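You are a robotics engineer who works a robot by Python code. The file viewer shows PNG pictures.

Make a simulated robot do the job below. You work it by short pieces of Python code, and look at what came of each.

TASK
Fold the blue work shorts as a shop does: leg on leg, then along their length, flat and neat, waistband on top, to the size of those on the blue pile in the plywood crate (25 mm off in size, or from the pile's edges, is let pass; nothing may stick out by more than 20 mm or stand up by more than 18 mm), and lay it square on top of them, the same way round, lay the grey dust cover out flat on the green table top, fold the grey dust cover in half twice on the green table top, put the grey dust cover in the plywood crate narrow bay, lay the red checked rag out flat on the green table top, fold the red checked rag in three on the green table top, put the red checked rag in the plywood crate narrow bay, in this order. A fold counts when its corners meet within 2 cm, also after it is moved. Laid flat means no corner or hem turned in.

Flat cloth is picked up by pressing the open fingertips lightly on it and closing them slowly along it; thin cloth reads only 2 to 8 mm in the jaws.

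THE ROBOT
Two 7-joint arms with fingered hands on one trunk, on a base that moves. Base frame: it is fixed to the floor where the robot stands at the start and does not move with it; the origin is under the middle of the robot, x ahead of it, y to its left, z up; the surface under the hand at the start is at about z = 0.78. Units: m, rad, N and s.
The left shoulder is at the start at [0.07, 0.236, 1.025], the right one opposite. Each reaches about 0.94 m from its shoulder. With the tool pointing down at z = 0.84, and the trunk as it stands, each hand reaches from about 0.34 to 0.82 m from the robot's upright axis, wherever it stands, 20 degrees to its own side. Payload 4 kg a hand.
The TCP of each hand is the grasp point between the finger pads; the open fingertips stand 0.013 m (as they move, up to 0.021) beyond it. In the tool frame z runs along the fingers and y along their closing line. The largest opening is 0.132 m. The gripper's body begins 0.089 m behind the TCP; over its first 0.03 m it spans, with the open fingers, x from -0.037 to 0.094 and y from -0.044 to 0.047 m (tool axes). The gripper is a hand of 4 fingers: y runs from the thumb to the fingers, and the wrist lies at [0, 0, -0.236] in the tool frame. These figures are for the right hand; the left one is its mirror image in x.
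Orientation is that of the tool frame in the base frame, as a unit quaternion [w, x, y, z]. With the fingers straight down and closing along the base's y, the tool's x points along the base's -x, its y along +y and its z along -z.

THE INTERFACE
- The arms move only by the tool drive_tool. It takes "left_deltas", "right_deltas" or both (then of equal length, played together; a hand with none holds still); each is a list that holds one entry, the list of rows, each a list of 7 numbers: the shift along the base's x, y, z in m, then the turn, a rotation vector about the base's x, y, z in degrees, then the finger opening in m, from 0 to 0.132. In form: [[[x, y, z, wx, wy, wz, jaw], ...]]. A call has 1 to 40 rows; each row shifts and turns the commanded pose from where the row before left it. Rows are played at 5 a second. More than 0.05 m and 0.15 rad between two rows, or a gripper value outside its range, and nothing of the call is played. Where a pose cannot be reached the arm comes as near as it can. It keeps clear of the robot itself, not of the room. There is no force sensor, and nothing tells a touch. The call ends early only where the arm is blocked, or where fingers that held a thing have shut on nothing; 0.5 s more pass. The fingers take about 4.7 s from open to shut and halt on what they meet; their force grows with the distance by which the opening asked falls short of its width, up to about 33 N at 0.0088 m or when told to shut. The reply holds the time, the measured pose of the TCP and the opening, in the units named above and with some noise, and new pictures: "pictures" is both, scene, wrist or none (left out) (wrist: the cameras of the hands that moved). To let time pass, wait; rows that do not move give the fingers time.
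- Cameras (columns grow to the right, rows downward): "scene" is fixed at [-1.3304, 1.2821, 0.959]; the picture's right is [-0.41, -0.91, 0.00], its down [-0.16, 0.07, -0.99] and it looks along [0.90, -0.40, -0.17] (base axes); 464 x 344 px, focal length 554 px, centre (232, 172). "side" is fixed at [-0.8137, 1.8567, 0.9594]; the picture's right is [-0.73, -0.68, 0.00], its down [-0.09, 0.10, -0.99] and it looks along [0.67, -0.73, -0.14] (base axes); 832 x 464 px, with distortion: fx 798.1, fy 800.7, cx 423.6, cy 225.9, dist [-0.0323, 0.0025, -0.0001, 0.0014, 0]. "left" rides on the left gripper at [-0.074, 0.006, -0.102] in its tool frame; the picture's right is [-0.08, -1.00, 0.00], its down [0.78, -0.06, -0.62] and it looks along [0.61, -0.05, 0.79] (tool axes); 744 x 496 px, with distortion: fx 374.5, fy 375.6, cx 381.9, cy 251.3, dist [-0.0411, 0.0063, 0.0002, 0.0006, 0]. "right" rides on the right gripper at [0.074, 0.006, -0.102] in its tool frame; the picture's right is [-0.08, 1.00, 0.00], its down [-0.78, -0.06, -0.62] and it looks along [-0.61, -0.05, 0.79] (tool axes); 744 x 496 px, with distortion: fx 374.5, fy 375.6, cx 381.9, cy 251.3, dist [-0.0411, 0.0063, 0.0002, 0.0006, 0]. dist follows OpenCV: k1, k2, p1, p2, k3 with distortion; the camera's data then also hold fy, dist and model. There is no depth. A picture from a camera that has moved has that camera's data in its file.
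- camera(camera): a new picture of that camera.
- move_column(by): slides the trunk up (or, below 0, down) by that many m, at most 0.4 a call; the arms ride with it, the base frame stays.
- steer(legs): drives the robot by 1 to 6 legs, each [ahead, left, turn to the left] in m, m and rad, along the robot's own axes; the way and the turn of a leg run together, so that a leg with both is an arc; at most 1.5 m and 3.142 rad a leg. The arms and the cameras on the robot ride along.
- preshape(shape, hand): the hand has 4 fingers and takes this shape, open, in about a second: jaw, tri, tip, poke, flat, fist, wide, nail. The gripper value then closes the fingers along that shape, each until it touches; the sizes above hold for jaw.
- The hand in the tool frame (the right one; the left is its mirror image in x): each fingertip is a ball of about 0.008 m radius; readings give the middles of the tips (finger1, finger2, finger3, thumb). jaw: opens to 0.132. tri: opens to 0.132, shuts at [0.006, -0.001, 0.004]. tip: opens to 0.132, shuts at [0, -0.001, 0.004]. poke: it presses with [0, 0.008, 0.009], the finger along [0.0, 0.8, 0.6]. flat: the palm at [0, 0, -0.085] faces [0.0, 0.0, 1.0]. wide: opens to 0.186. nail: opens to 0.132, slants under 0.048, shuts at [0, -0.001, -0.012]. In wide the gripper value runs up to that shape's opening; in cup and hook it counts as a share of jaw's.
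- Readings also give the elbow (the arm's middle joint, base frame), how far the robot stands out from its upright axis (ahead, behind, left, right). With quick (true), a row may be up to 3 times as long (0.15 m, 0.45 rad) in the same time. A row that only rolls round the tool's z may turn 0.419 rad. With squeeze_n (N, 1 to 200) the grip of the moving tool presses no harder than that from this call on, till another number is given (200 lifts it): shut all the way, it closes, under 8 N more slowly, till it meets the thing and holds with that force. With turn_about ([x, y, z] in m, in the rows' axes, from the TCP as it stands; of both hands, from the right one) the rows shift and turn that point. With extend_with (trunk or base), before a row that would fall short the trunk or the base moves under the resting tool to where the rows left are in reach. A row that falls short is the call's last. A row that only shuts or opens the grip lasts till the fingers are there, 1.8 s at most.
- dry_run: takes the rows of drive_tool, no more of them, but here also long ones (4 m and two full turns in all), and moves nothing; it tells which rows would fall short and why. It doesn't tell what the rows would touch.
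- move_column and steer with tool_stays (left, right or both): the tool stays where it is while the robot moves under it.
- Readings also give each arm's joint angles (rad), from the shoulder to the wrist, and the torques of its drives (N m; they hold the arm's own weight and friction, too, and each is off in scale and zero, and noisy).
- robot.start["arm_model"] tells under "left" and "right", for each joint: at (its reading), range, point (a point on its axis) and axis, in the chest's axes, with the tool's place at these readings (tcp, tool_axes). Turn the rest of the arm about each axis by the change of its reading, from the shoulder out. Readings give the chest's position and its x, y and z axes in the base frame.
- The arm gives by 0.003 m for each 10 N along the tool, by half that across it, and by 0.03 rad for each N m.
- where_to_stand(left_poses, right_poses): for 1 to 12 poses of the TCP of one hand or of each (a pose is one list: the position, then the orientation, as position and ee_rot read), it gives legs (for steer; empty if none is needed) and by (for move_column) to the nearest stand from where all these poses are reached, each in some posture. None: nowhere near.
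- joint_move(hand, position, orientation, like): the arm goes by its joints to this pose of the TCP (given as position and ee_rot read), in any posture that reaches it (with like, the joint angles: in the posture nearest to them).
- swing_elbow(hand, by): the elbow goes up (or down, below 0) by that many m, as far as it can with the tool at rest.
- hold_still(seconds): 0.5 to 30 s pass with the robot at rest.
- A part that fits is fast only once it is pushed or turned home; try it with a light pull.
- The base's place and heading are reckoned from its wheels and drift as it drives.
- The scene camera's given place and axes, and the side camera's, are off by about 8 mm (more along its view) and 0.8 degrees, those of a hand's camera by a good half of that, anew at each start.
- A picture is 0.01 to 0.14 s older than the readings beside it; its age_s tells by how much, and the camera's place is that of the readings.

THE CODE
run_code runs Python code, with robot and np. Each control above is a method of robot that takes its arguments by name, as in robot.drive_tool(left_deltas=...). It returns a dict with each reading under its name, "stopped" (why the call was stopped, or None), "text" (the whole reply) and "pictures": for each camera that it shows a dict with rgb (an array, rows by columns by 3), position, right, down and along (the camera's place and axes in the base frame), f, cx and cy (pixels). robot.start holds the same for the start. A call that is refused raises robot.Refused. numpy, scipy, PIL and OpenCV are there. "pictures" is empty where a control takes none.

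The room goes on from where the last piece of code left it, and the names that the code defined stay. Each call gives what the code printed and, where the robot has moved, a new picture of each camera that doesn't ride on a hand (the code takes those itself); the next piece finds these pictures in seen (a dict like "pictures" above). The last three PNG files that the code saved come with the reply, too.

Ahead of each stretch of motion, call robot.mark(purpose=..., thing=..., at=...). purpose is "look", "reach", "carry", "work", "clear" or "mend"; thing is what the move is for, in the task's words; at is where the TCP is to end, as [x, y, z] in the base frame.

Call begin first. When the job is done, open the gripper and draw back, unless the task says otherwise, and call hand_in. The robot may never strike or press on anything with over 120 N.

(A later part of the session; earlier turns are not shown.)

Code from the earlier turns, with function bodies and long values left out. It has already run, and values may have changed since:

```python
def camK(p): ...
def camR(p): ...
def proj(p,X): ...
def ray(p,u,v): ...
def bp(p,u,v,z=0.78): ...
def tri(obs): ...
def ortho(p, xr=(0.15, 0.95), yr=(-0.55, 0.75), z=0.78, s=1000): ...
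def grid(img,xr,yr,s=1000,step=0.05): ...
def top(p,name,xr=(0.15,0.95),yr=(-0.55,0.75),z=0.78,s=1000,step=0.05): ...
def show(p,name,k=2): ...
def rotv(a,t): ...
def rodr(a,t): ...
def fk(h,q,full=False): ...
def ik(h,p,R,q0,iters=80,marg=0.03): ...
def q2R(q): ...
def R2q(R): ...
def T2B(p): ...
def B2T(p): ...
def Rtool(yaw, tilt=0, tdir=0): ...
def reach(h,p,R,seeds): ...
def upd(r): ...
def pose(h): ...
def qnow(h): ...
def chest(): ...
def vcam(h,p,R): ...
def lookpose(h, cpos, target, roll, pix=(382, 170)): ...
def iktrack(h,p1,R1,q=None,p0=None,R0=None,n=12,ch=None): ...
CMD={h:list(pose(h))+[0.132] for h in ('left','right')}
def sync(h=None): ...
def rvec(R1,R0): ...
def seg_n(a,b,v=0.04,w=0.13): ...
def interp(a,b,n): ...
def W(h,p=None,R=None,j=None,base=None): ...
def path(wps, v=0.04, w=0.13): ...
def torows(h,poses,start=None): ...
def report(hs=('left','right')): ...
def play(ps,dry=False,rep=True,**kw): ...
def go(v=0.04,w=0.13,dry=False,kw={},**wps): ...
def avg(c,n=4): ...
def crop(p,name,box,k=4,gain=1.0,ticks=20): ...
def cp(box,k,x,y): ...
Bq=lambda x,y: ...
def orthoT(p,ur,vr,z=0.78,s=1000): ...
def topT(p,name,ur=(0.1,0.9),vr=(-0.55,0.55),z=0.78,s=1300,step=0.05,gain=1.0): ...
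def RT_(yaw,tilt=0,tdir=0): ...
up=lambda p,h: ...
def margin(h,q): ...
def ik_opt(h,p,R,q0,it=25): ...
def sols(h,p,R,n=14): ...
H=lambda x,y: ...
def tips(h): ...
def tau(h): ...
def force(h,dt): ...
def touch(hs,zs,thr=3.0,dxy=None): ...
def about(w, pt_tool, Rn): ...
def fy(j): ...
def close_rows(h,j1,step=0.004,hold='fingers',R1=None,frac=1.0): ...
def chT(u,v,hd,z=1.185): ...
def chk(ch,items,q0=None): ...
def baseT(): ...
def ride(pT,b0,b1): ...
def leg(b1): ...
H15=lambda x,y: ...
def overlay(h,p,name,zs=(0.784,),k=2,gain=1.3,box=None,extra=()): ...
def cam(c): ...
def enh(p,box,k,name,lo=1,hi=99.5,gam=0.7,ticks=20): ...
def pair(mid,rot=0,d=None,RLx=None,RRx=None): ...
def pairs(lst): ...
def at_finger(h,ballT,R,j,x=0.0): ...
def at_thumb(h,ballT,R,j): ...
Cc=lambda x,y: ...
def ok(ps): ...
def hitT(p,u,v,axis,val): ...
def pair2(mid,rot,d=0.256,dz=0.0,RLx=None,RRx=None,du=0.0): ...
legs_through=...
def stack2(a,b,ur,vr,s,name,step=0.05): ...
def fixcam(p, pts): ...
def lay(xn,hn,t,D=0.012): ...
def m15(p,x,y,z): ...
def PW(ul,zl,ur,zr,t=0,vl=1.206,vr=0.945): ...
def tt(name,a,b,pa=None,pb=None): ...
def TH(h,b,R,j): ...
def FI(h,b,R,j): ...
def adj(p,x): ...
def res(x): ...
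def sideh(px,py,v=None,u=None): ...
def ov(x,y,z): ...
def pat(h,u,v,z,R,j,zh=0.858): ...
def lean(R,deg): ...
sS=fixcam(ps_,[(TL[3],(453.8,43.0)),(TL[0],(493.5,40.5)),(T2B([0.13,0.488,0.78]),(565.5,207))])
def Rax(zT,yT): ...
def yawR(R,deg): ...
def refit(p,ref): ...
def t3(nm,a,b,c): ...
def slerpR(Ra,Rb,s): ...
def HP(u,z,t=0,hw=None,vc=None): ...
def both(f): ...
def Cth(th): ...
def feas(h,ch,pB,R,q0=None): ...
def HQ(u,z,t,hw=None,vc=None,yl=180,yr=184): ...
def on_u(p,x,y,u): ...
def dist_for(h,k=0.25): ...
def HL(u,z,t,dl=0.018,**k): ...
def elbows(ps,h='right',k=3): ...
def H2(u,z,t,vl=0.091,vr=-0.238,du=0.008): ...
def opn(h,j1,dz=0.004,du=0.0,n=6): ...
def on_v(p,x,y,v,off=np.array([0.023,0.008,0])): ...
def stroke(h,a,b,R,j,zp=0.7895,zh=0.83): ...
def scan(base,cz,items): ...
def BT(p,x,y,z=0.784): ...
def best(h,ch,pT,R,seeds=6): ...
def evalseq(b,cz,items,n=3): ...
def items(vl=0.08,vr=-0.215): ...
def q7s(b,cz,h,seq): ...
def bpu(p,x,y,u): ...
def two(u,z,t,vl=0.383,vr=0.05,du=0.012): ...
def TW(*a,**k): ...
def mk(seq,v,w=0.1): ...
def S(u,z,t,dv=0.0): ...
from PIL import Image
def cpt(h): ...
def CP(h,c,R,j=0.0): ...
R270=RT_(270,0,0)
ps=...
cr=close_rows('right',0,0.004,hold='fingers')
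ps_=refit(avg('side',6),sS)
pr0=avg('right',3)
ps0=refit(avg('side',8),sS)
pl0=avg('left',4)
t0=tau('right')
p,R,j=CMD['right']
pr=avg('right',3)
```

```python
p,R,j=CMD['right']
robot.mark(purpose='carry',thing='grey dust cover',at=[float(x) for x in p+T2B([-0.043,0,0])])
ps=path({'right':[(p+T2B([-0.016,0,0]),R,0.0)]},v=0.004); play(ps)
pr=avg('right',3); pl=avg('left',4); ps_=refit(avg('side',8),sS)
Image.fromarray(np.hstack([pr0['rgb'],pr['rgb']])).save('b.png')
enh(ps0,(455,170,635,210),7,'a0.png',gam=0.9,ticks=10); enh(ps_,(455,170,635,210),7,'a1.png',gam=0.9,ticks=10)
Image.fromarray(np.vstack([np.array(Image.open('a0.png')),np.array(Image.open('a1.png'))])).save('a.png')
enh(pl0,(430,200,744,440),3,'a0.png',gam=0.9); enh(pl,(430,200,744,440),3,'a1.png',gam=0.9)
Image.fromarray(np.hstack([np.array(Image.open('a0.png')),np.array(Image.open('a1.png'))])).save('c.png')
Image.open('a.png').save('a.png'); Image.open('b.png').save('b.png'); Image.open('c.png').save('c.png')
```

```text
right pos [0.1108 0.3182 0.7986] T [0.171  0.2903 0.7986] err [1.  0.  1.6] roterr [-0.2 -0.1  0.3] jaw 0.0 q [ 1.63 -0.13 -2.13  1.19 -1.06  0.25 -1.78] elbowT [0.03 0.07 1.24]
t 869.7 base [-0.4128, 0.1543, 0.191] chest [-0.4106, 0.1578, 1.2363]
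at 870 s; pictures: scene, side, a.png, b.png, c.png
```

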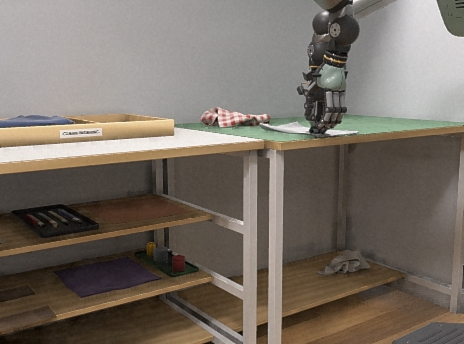

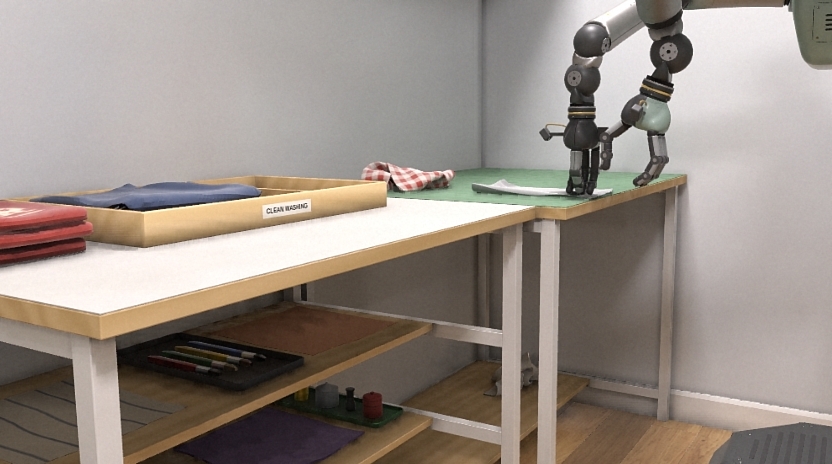

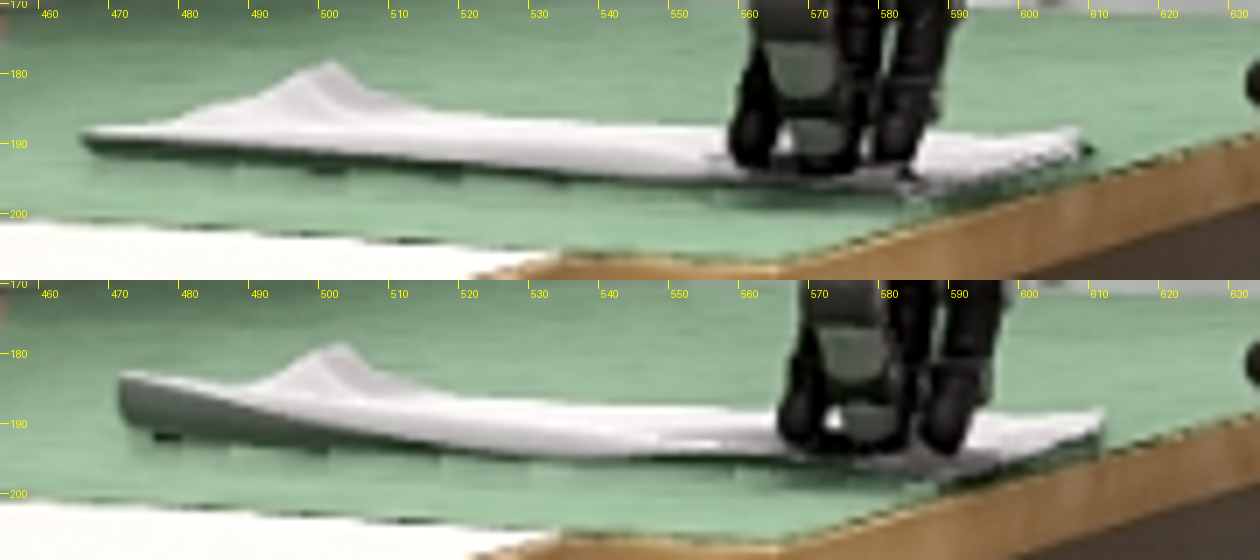

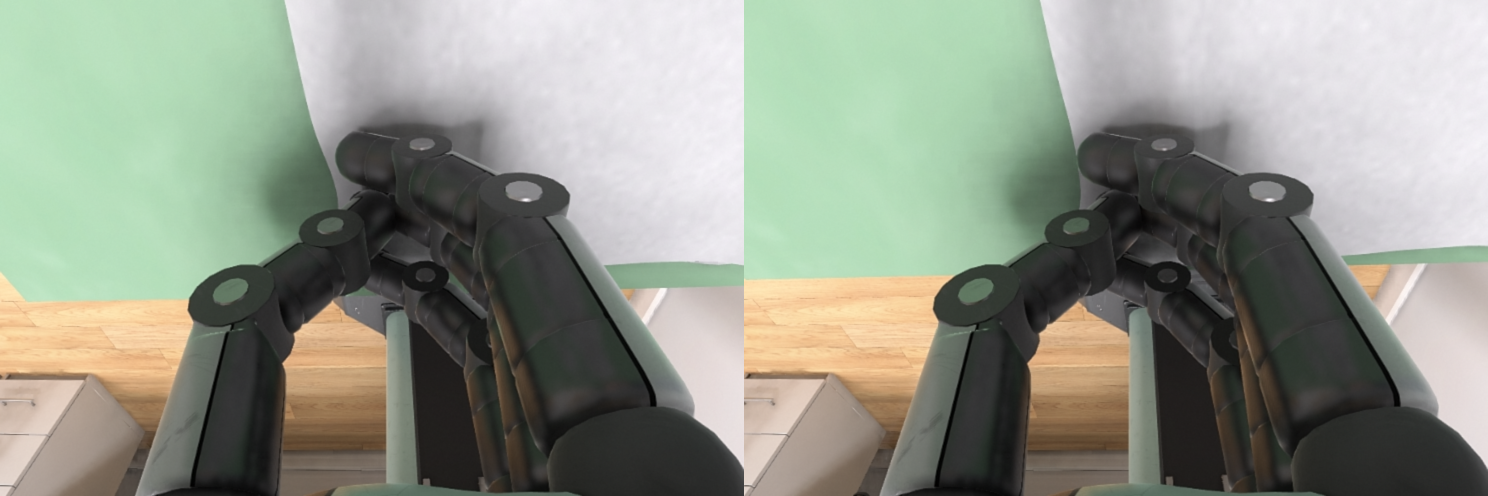

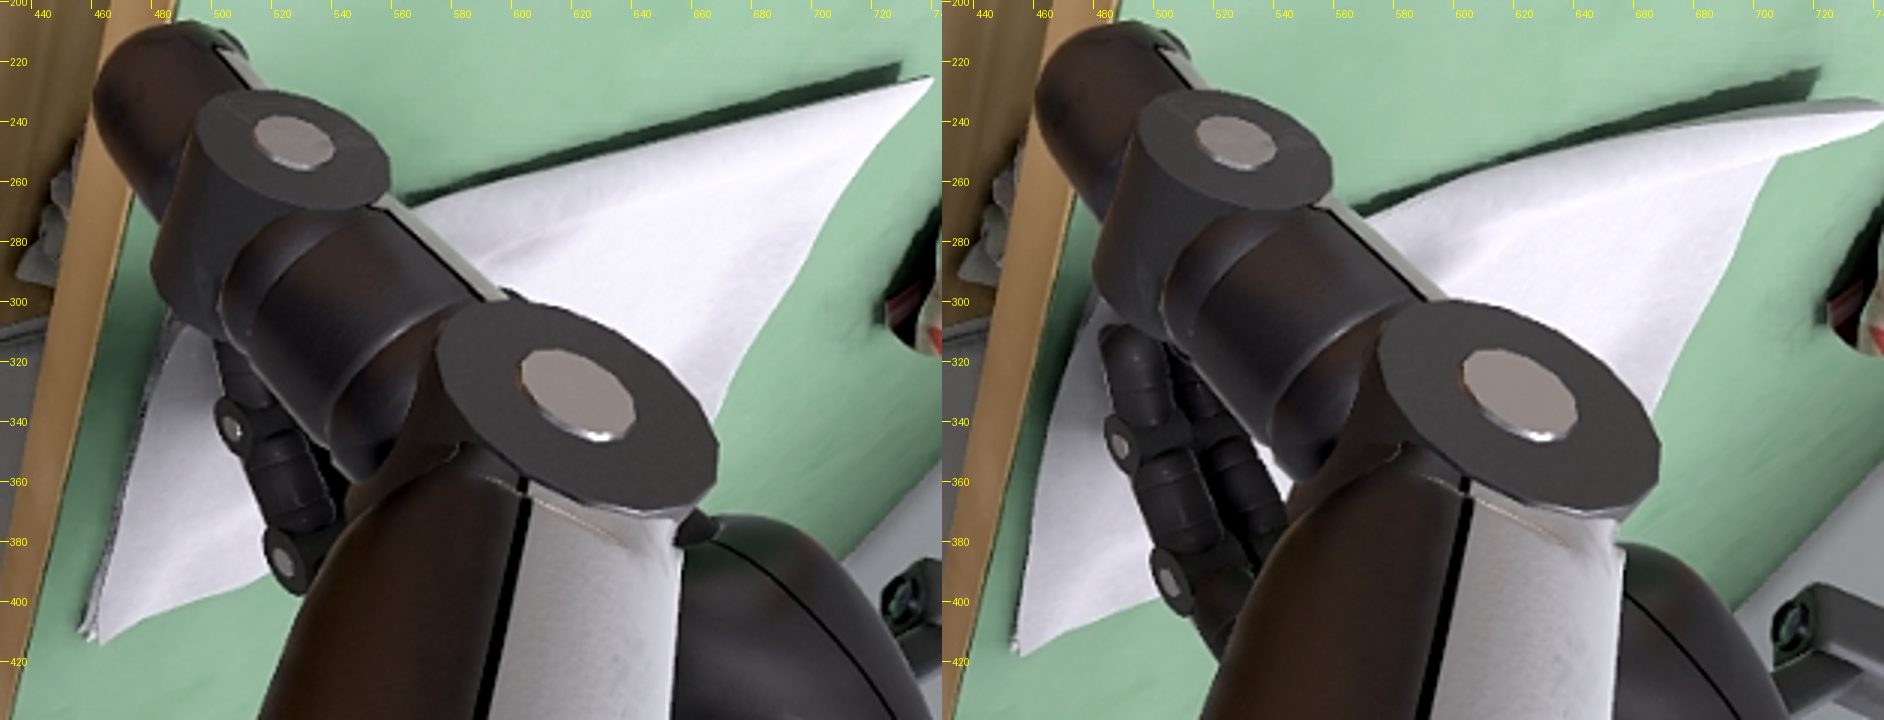

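```python
p,R,j=CMD['right']; t0=tau('right')
play({'right':[(p+np.array([0,0,0.004]),R,0.0)]})
print(np.round(force('right',tau('right')-t0),1),[np.round(B2T(x),4) for x in tips('right')])
ps1=ps_; pl1=pl
pr=avg('right',3); pl=avg('left',4); ps_=refit(avg('side',8),sS)
def stack(imgs,box,k,name,ax=0,**kw):
    o=[]
    for q in imgs: enh(q,box,k,'_t.png',**kw); o.append(np.array(Image.open('_t.png')))
    import os; os.remove('_t.png')
    Image.fromarray(np.concatenate(o,ax)).save(name)
stack([ps0,ps1,ps_],(455,170,635,210),7,'a.png',gam=0.9,ticks=10)
stack([pl0,pl1,pl],(440,290,520,440),6,'c.png',ax=1,gam=0.9,ticks=10)
```

```text
right pos [0.1099 0.3179 0.8005] T [0.1701 0.2902 0.8005] err [ 0.1 -0.3 -0.5] roterr [-0.2 -0.   0.2] jaw 0.0 q [ 1.63 -0.13 -2.13  1.2  -1.06  0.25 -1.77] elbowT [0.03 0.07 1.24]
t 870.3 base [-0.4129, 0.1543, 0.191] chest [-0.4106, 0.1578, 1.2363]
[-2.2 -1.  -0.8] [array([0.1936, 0.2963, 0.7994]), array([0.1702, 0.282 , 0.7924]), array([0.1477, 0.2967, 0.7985]), array([0.1705, 0.2946, 0.7963])]
at 872 s; pictures: scene, side, a.png, c.png
```

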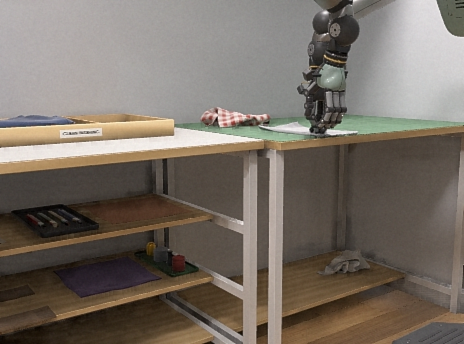

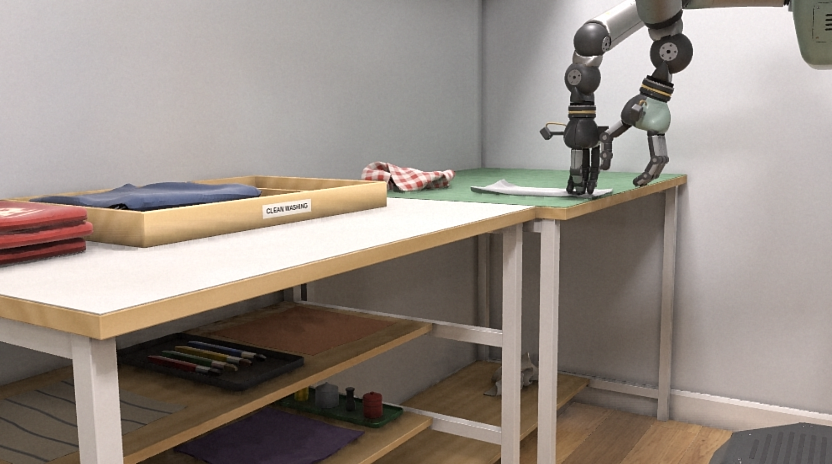

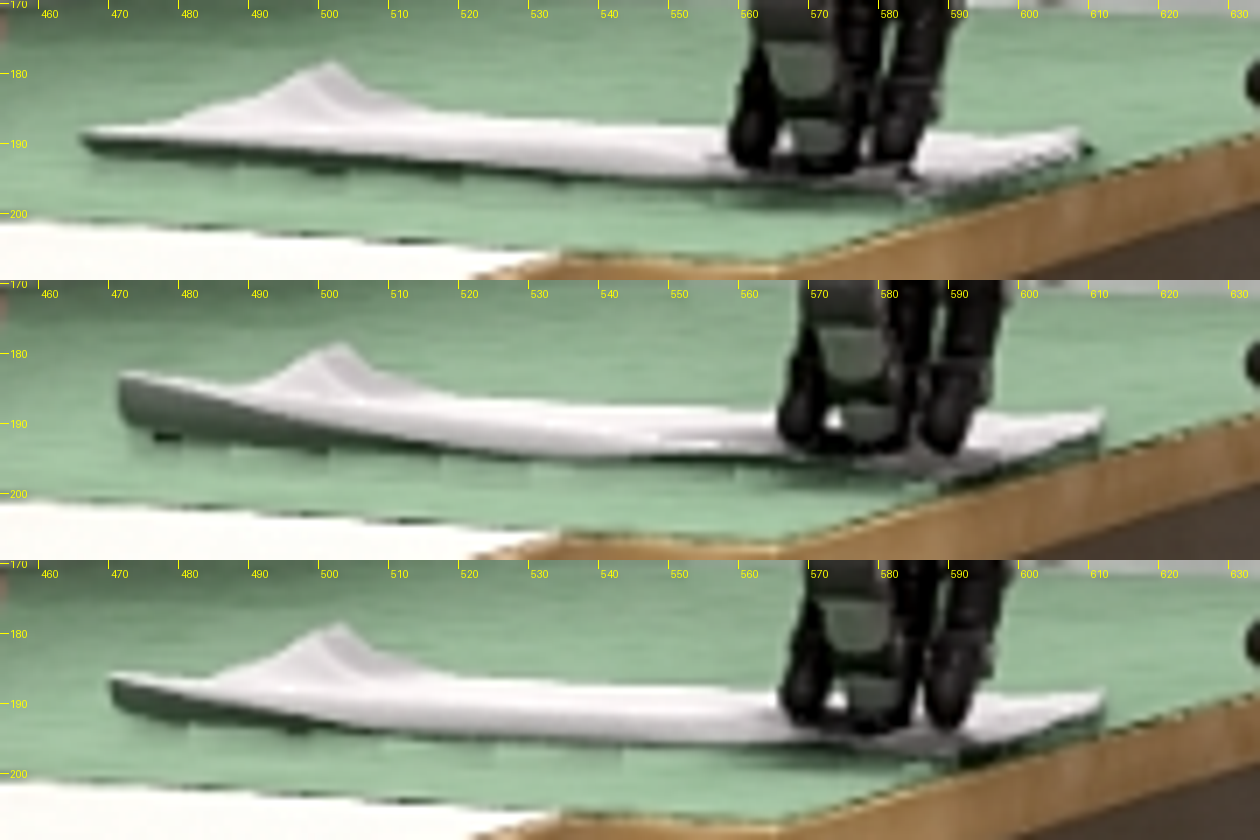

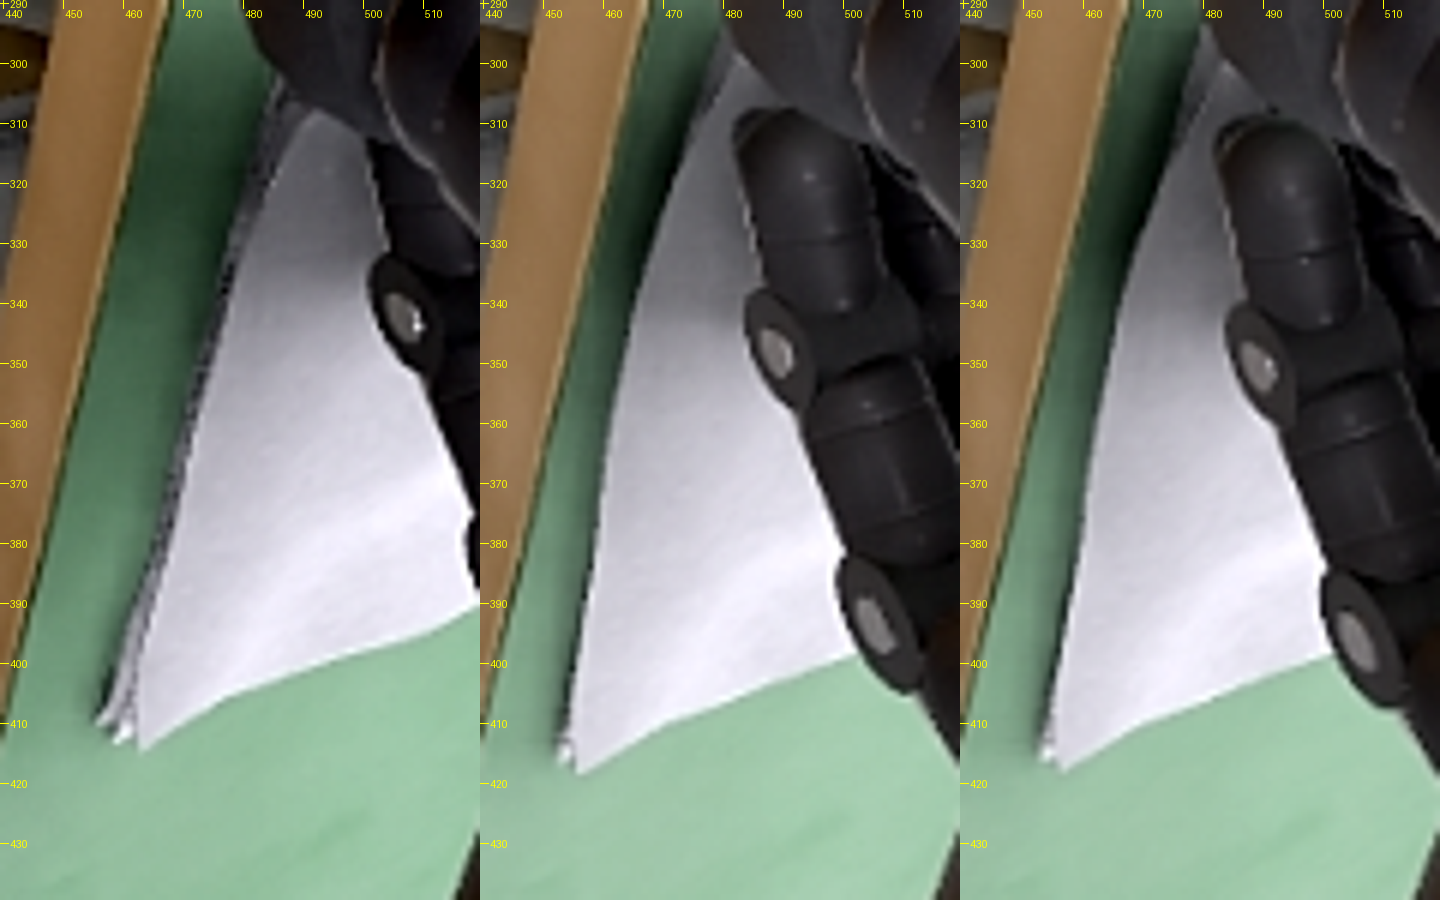

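```python
p,R,j=CMD['right']
ps=path({'right':[(p+T2B([-0.014,0,0.0]),R,0.0)]},v=0.004); play(ps)
ps1=ps_; pl1=pl
pr=avg('right',3); pl=avg('left',4); ps_=refit(avg('side',8),sS)
stack([ps0,ps1,ps_],(455,170,635,210),7,'a.png',gam=0.9,ticks=10)
stack([pl0,pl1,pl],(430,270,510,440),5,'c.png',ax=1,gam=0.9,ticks=10)
```

```text
right pos [0.0962 0.3158 0.8017] T [0.1562 0.2908 0.8017] err [0.1 0.4 0.7] roterr [-0.2 -0.   0.2] jaw 0.0 q [ 1.64 -0.11 -2.11  1.26 -1.06  0.22 -1.74] elbowT [0.04 0.06 1.24]
t 874.7 base [-0.4128, 0.1543, 0.191] chest [-0.4106, 0.1577, 1.2363]
at 875 s; pictures: scene, side, a.png, c.png
```

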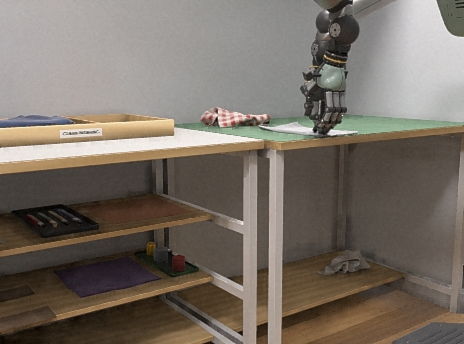

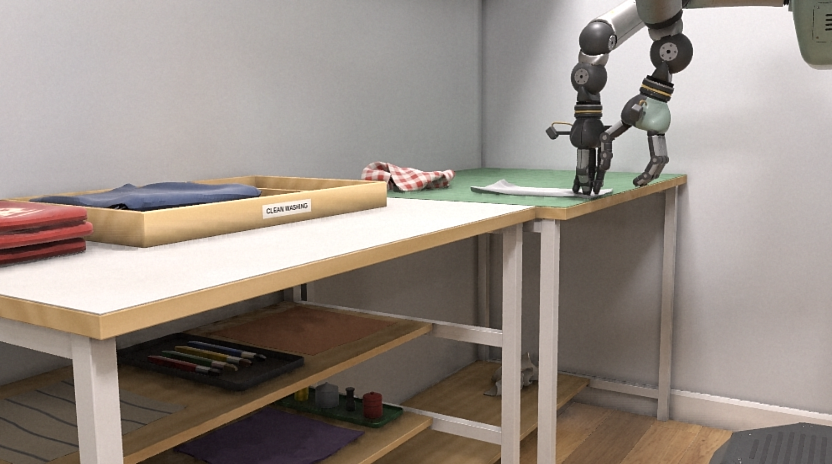

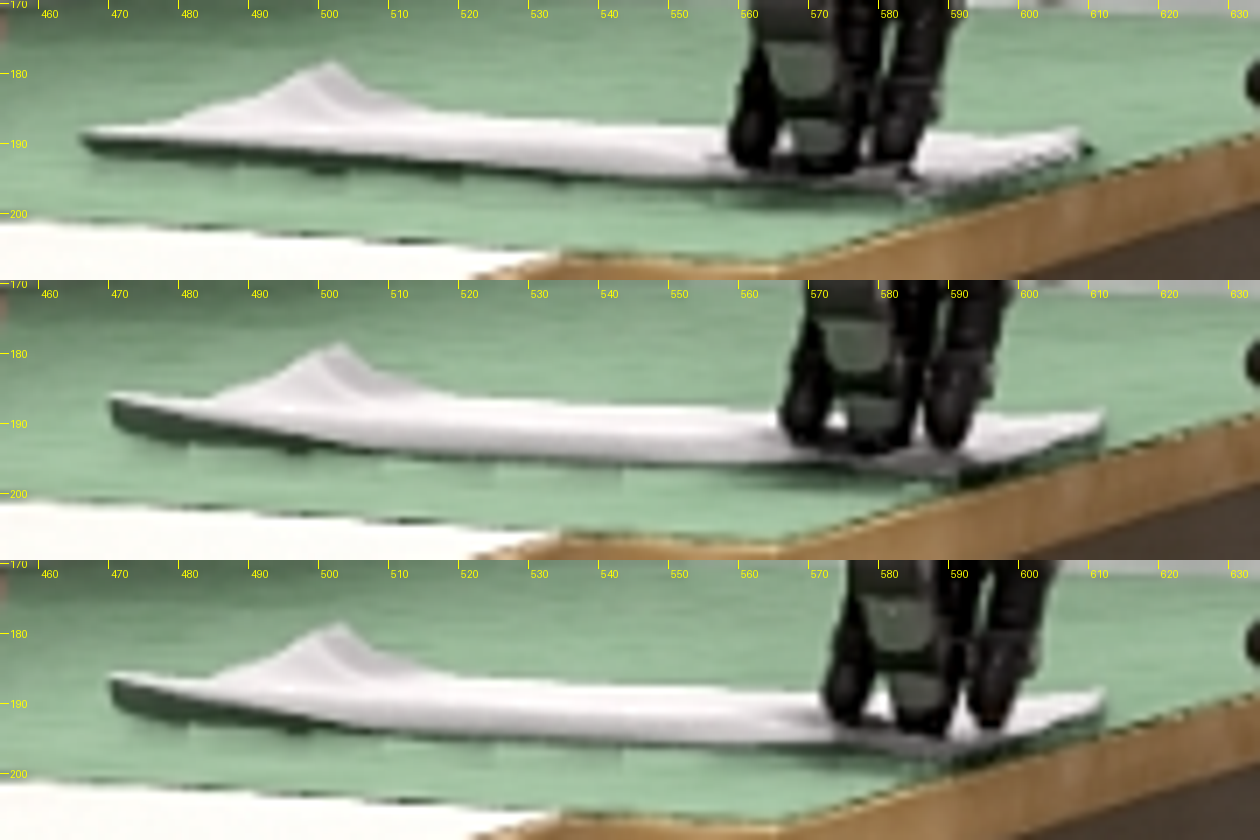

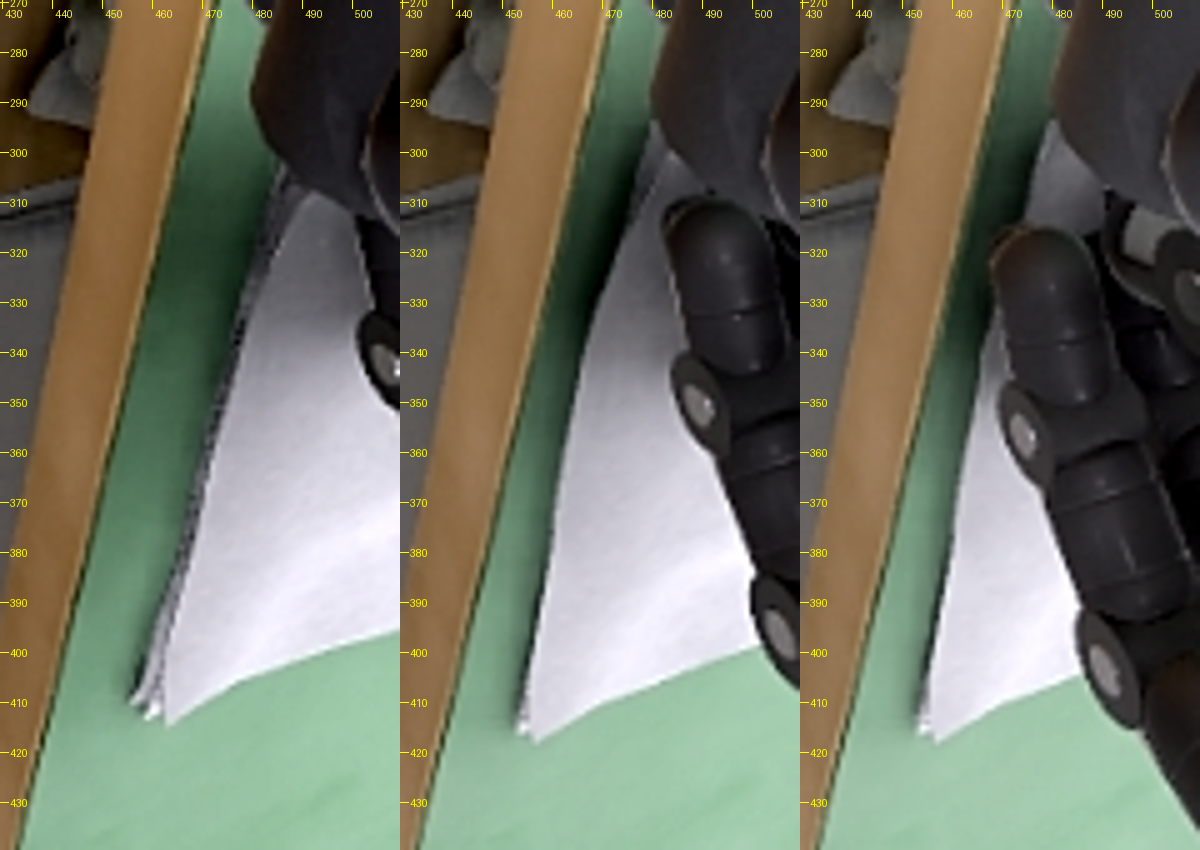

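```python
p,R,j=CMD['right']
ps=path({'right':[(p+np.array([0,0,0.014]),R,0.0),(T2B([0.225,0.311,0.817]),R,0.0)]},v=[0.01,0.02]); play(ps)
pr=avg('right',4); pl=avg('left',4); ps_=refit(avg('side',8),sS)
Image.fromarray(pr['rgb']).save('b.png')
stack([ps0,ps_],(455,170,635,210),7,'a.png',gam=0.9,ticks=10)
print([np.round(B2T(x),4) for x in tips('right')])
```

```text
right pos [0.1601 0.3499 0.8174] T [0.2256 0.3117 0.8174] err [0.4 0.8 0.4] roterr [-0.3 -0.   0.1] jaw 0.0 q [ 1.61 -0.3  -2.23  0.8  -1.08  0.48 -1.93] elbowT [0.02 0.12 1.23]
t 876.4 base [-0.4128, 0.1543, 0.191] chest [-0.4107, 0.1586, 1.2366]
[array([0.2482, 0.3084, 0.8128]), array([0.226 , 0.3048, 0.8097]), array([0.2026, 0.3093, 0.8121]), array([0.2254, 0.3176, 0.8129])]
at 878 s; pictures: scene, side, b.png, a.png
```

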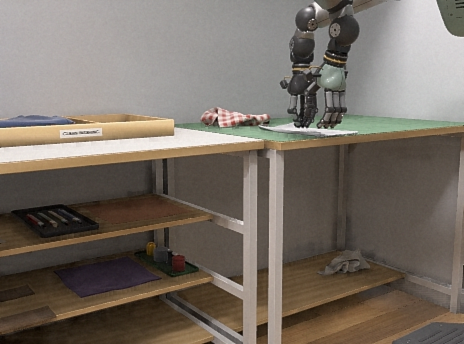

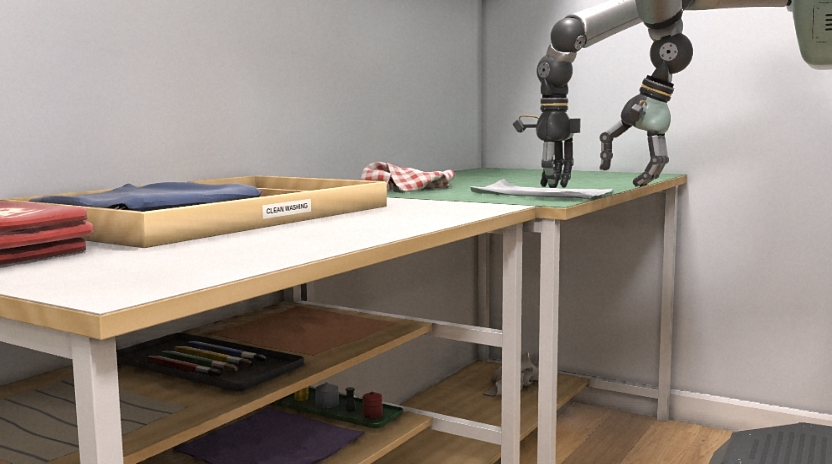

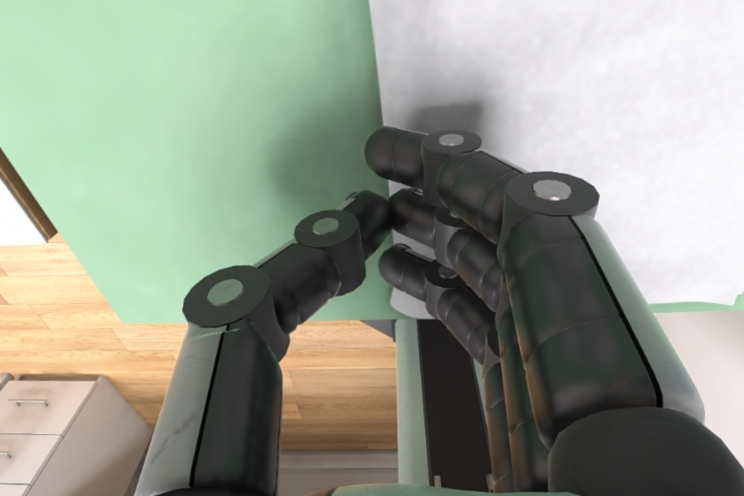

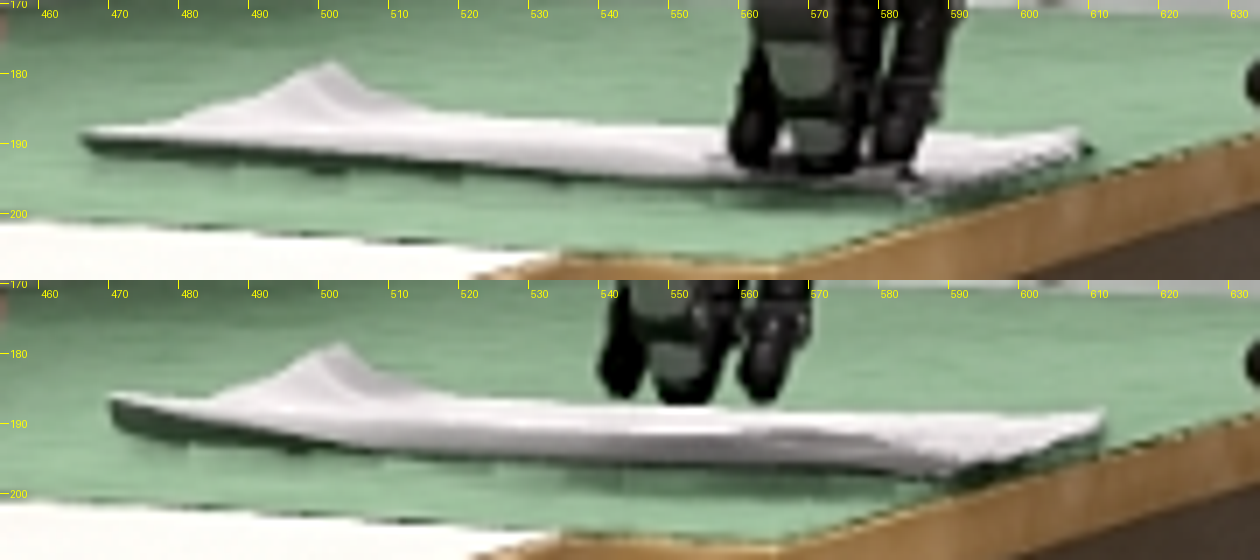

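```python
print('edge',BT(pr,369,0,0.789),BT(pr,381,110,0.789),BT(pr,391,240,0.787),BT(pr,391,300,0.785),'hem',BT(pr,420,318,0.786),BT(pr,680,303,0.786),BT(pr,735,304,0.787),'table',BT(pr,350,319,0.78),BT(pr,700,311,0.78))
enh(pr,(360,230,744,340),3,'a.png',gam=1.0)
```

```text
edge [0.287 0.311 0.789] [0.254 0.31  0.789] [0.195 0.31  0.787] [0.155 0.312 0.785] hem [0.141 0.297 0.786] [0.14  0.157 0.786] [0.138 0.127 0.787] table [0.137 0.336 0.78 ] [0.126 0.136 0.78 ]
at 878 s; pictures: a.png
```

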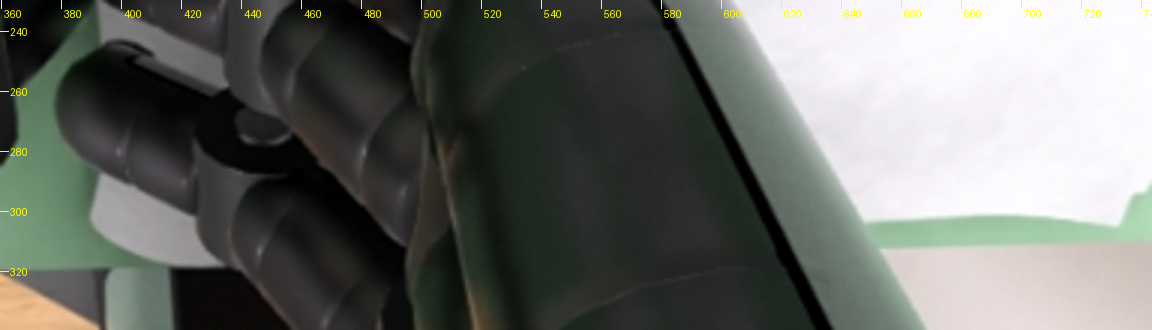

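```python
p,R,j=CMD['right']
ps=path({'right':[(T2B([0.225,0.3085,0.803]),R,0.0)]},v=0.007); play(ps,rep=False)
touch(['right'],[0.8005,0.7988,0.7975],thr=1.6)
p,R,j=CMD['right']
ps=path({'right':[(p+T2B([-0.016,0,0.0]),R,0.0)]},v=0.004); play(ps)
ps1=ps_; pl1=pl
pr=avg('right',3); pl=avg('left',4); ps_=refit(avg('side',8),sS)
stack([ps1,ps_],(455,170,635,210),7,'a.png',gam=0.9,ticks=10)
stack([pl0,pl1,pl],(430,270,510,440),5,'c.png',ax=1,gam=0.9,ticks=10)
Image.fromarray(pr['rgb']).save('b.png')
```

```text
right cmd 0.8005 z 0.8004 F [ 0.4  0.3 -1. ] tipz [0.0022 0.0081 0.0016 0.0025] jaw 0.0
right cmd 0.7988 z 0.7998 F [-0.3 -0.1  1.7] tipz [0.0022 0.0081 0.0016 0.0025] jaw 0.0
right pos [0.1454 0.3436 0.7993] T [0.2099 0.3084 0.7993] err [0.9 0.1 0.5] roterr [-0.3 -0.   0.2] jaw 0.0 q [ 1.58 -0.25 -2.15  0.88 -1.11  0.36 -1.93] elbowT [0.02 0.11 1.22]
t 883.5 base [-0.4128, 0.1543, 0.191] chest [-0.4106, 0.1579, 1.234]
at 885 s; pictures: scene, side, a.png, c.png, b.png
```

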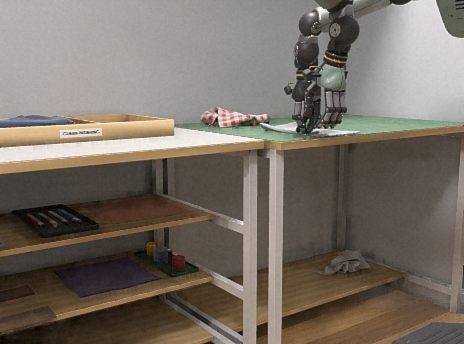

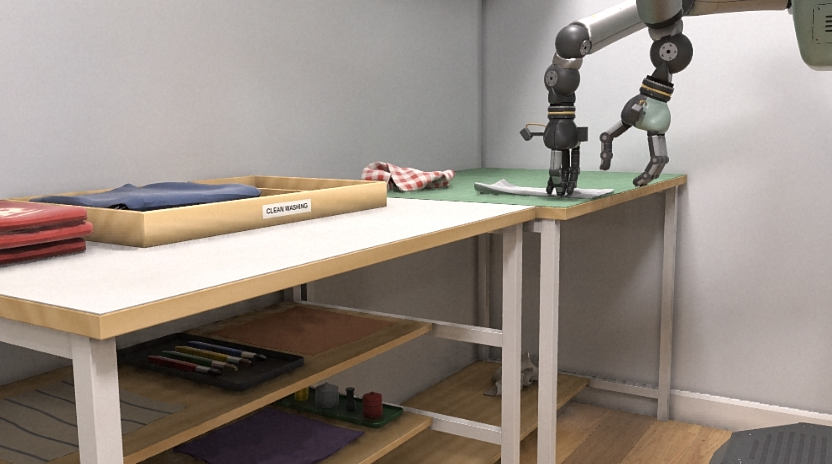

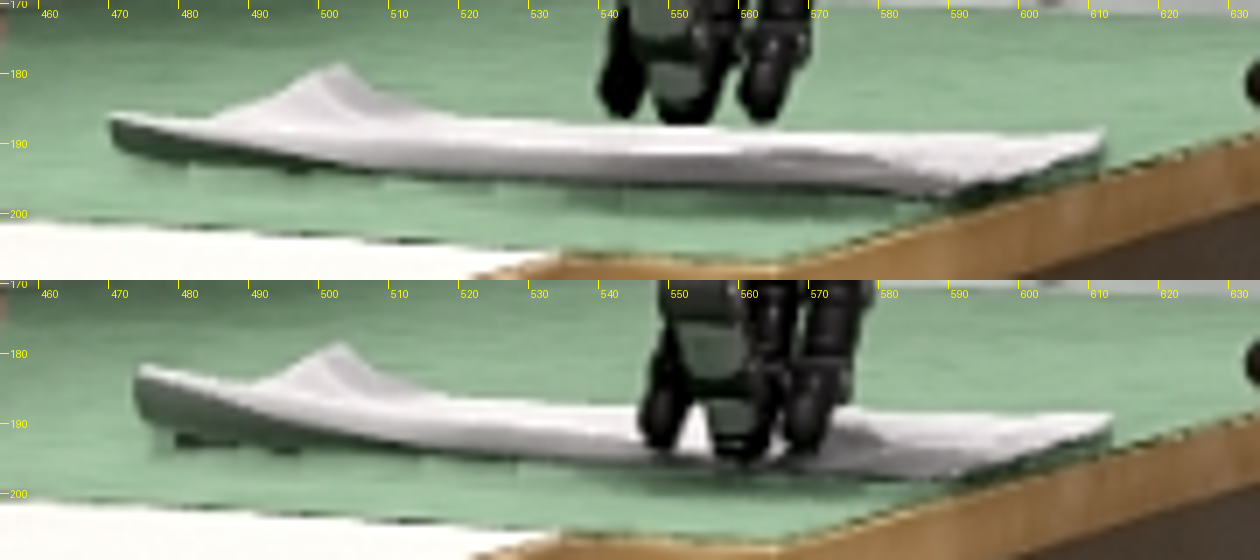

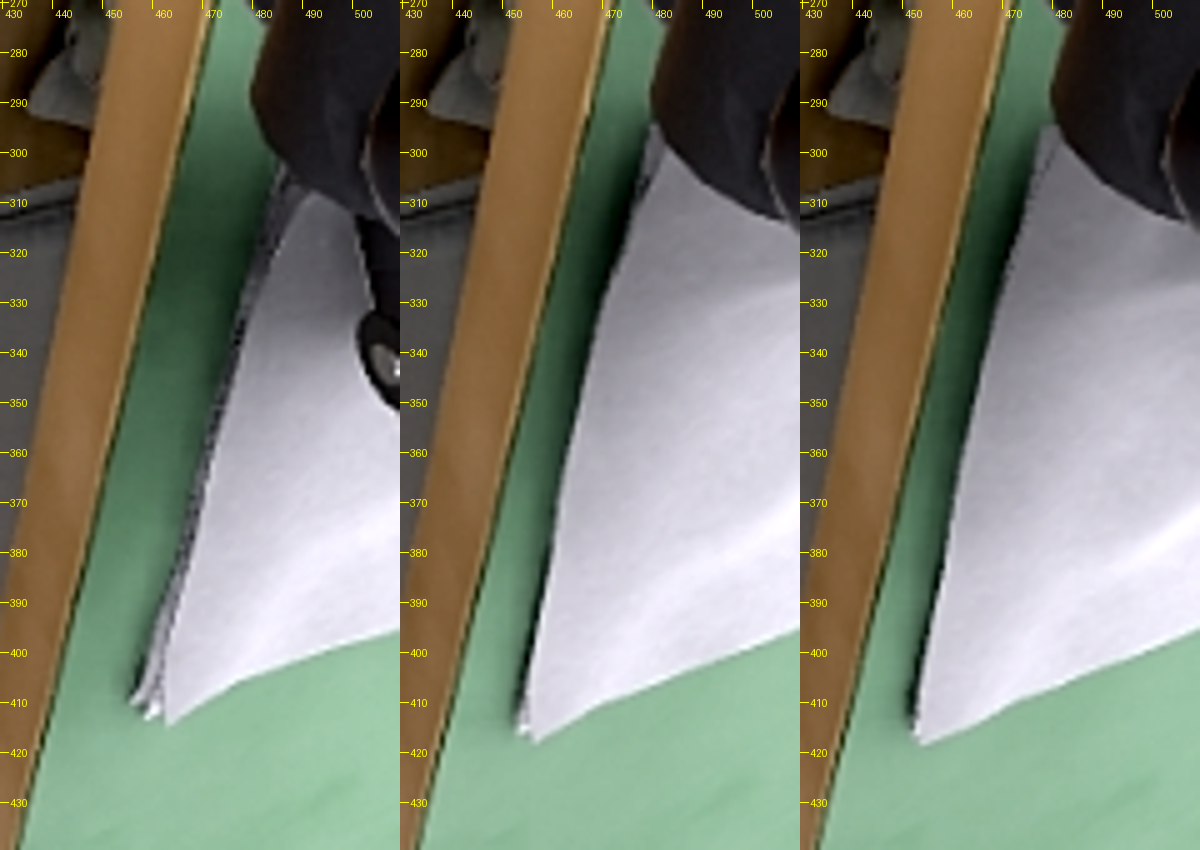

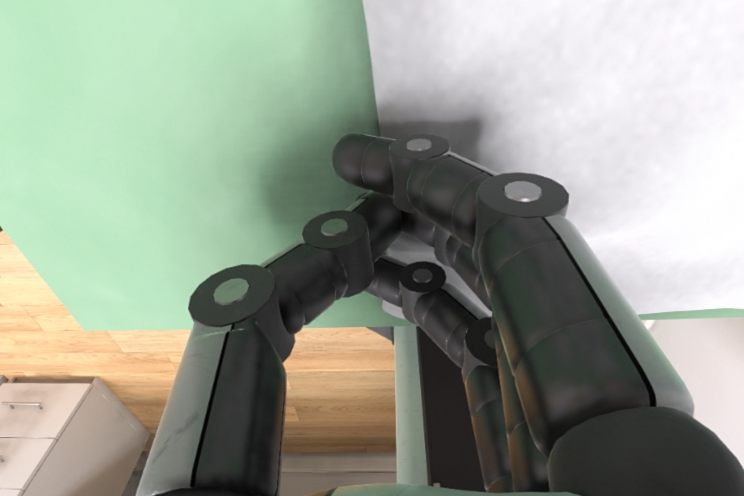

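```python
p,R,j=CMD['right']
robot.mark(purpose='reach',thing='grey dust cover',at=[float(x) for x in T2B([0.41,0.14,0.80])])
ps=path({'right':[(p+T2B([0.006,0,0.0]),R,0.0),(p+T2B([0.008,0,0.02]),R,0.0),(T2B([0.225,0.28,0.86]),RT_(255,0,0),0.0)]},v=[0.004,0.01,0.02]); play(ps,rep=False)
ps_=refit(avg('side',8),sS)
stack([ps0,ps1,ps_],(455,170,635,210),7,'a.png',gam=0.9,ticks=10)
for base in [(-0.215,0.22,0),(-0.215,0.25,0)]:
    scan(base,1.235,{'left':[([0.41,0.297,0.80],RT_(195,0,0)),([0.35,0.297,0.95],RT_(192,0,0)),([0.26,0.297,1.10],RT_(190,10,0))],
      'right':[([0.415,0.14,0.80],RT_(165,0,0)),([0.35,0.14,0.95],RT_(168,0,0)),([0.26,0.14,1.10],RT_(170,10,0))]})
for base,cz in [((0.05,0.88,0),1.235),((0.05,0.88,0),1.30),((0.08,0.88,0),1.27),((0.05,0.87,-8),1.27)]:
    scan(base,cz,{'left':[([0.48,0.852,1.12],RT_(192,10,0)),([0.6,0.852,1.0],RT_(192,10,0)),([0.765,0.852,0.81],RT_(192,8,0))],
      'right':[([0.48,0.693,1.12],RT_(168,10,0)),([0.6,0.693,1.0],RT_(168,10,0)),([0.765,0.693,0.81],RT_(168,8,0))]})
```

```text
(-0.215, 0.22, 0) 1.235 
    l ['0.000/0.35', '0.000/0.36', '0.000/0.37']
    r ['0.000/0.35/-0.02', '0.000/0.36/-0.07', '0.000/0.36/-0.12']
(-0.215, 0.25, 0) 1.235 
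    l ['0.000/0.35', '0.000/0.37', '0.000/0.39']
    r ['0.000/0.35/-0.01', '0.000/0.35/-0.06', '0.000/0.34/-0.11']
(0.05, 0.88, 0) 1.235 
    l ['0.000/0.42', '0.000/0.41', '0.013/0.03']
    r ['0.000/0.24/0.44', '0.000/0.33/0.47', '0.000/0.40/0.61']
(0.05, 0.88, 0) 1.3 
    l ['0.000/0.44', '0.000/0.41', '0.026/0.03']
    r ['0.000/0.19/0.44', '0.000/0.35/0.47', '0.000/0.43/0.64']
(0.08, 0.88, 0) 1.27 
    l ['0.000/0.43', '0.000/0.42', '0.000/0.03']
    r ['0.000/0.11/0.43', '0.000/0.34/0.46', '0.000/0.43/0.57']
(0.05, 0.87, -8) 1.27 
    l ['0.000/0.39', '0.000/0.40', '0.000/0.27']
    r ['0.000/0.34/0.45', '0.000/0.40/0.49', '0.005/0.03/0.67']
at 888 s; pictures: scene, side, a.png
```

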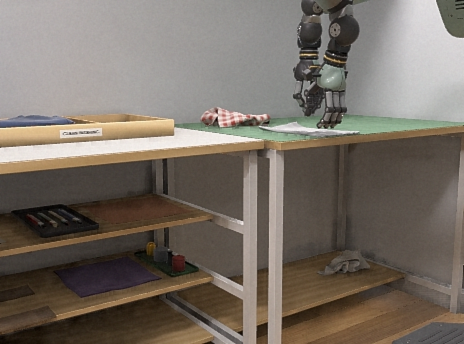

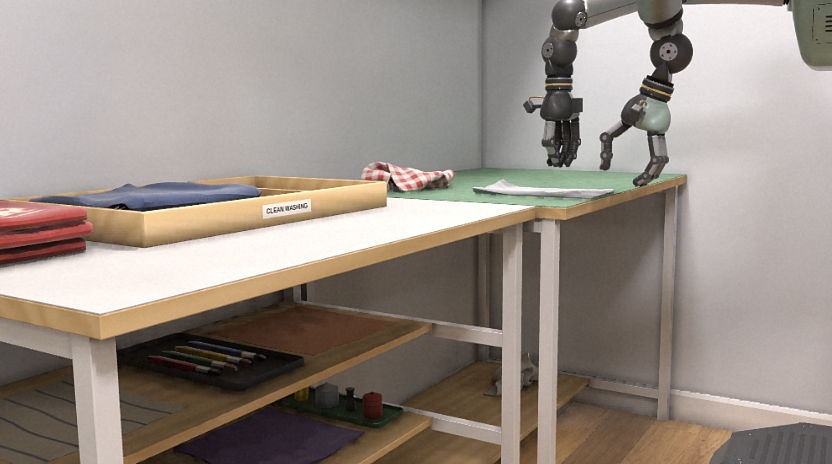

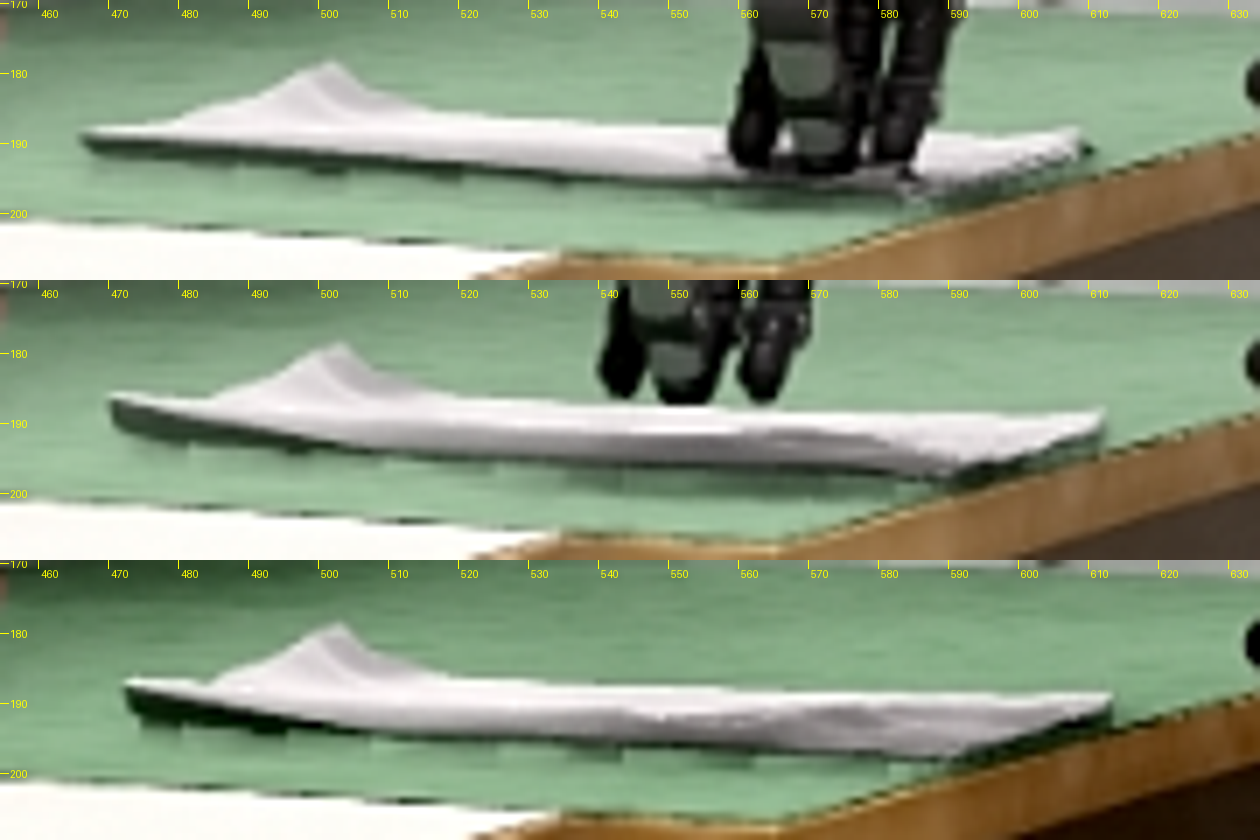

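```python
for h in ('left','right'): upd(robot.preshape(shape='tip',hand=h))
for h in CMD: CMD[h][2]=0.132
RLf=RT_(195,0,0); RRf=RT_(165,0,0)
ps=path({'left':[(T2B([0.14,0.41,0.87]),RT_(183,12,0),0.085),(T2B([0.255,0.297,0.85]),RLf,0.04)],'right':[(T2B([0.245,0.18,0.86]),RT_(205,0,0),0.085),(T2B([0.265,0.138,0.85]),RRf,0.04)]},v=0.03,w=0.13)
print(len(ps['left']))
if ok(ps):
    play(ps,rep=False)
    r=upd(robot.steer(legs=legs_through([(-0.215,0.232,0)]))); print(r['stopped']); sync()
    for h in CMD: CMD[h][2]=0.04
    report(); print(baseT())
    pl=avg('left',4); pr=avg('right',4)
    Image.fromarray(np.hstack([pl['rgb'],pr['rgb']])).save('b.png')
```

```text
13
every row is in reach
left fingertips at the last pose, as now bent (base frame): [[0.089, 0.316, 0.862], [0.125, 0.309, 0.845], [0.11, 0.276, 0.862], [0.26, 0.375, 0.847]]
right fingertips at the last pose, as now bent (base frame): [[0.137, 0.171, 0.856], [0.161, 0.192, 0.843], [0.139, 0.217, 0.856], [0.303, 0.183, 0.844]]
None
left pos [0.3462 0.3703 0.8506] T [0.412  0.2953 0.8506] err [0. 0. 0.] roterr [0. 0. 0.] jaw 0.0398 q [ 1.64  0.11 -1.99  1.07 -1.23  0.25 -0.32] elbowT [0.2  0.48 1.25]
right pos [0.3885 0.2163 0.8497] T [0.4234 0.136  0.8497] err [0. 0. 0.] roterr [0. 0. 0.] jaw 0.0396 q [ 1.61  0.17 -1.95  1.03 -1.27  0.22 -0.42] elbowT [ 0.2  -0.03  1.24]
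t 896.6 base [-0.2599, 0.1837, 0.199] chest [-0.2541, 0.1853, 1.2359]
(np.float64(-0.21286536420855584), np.float64(0.23149781148071114), np.float64(-0.013665919722084752))
at 897 s; pictures: scene, side, b.png
```

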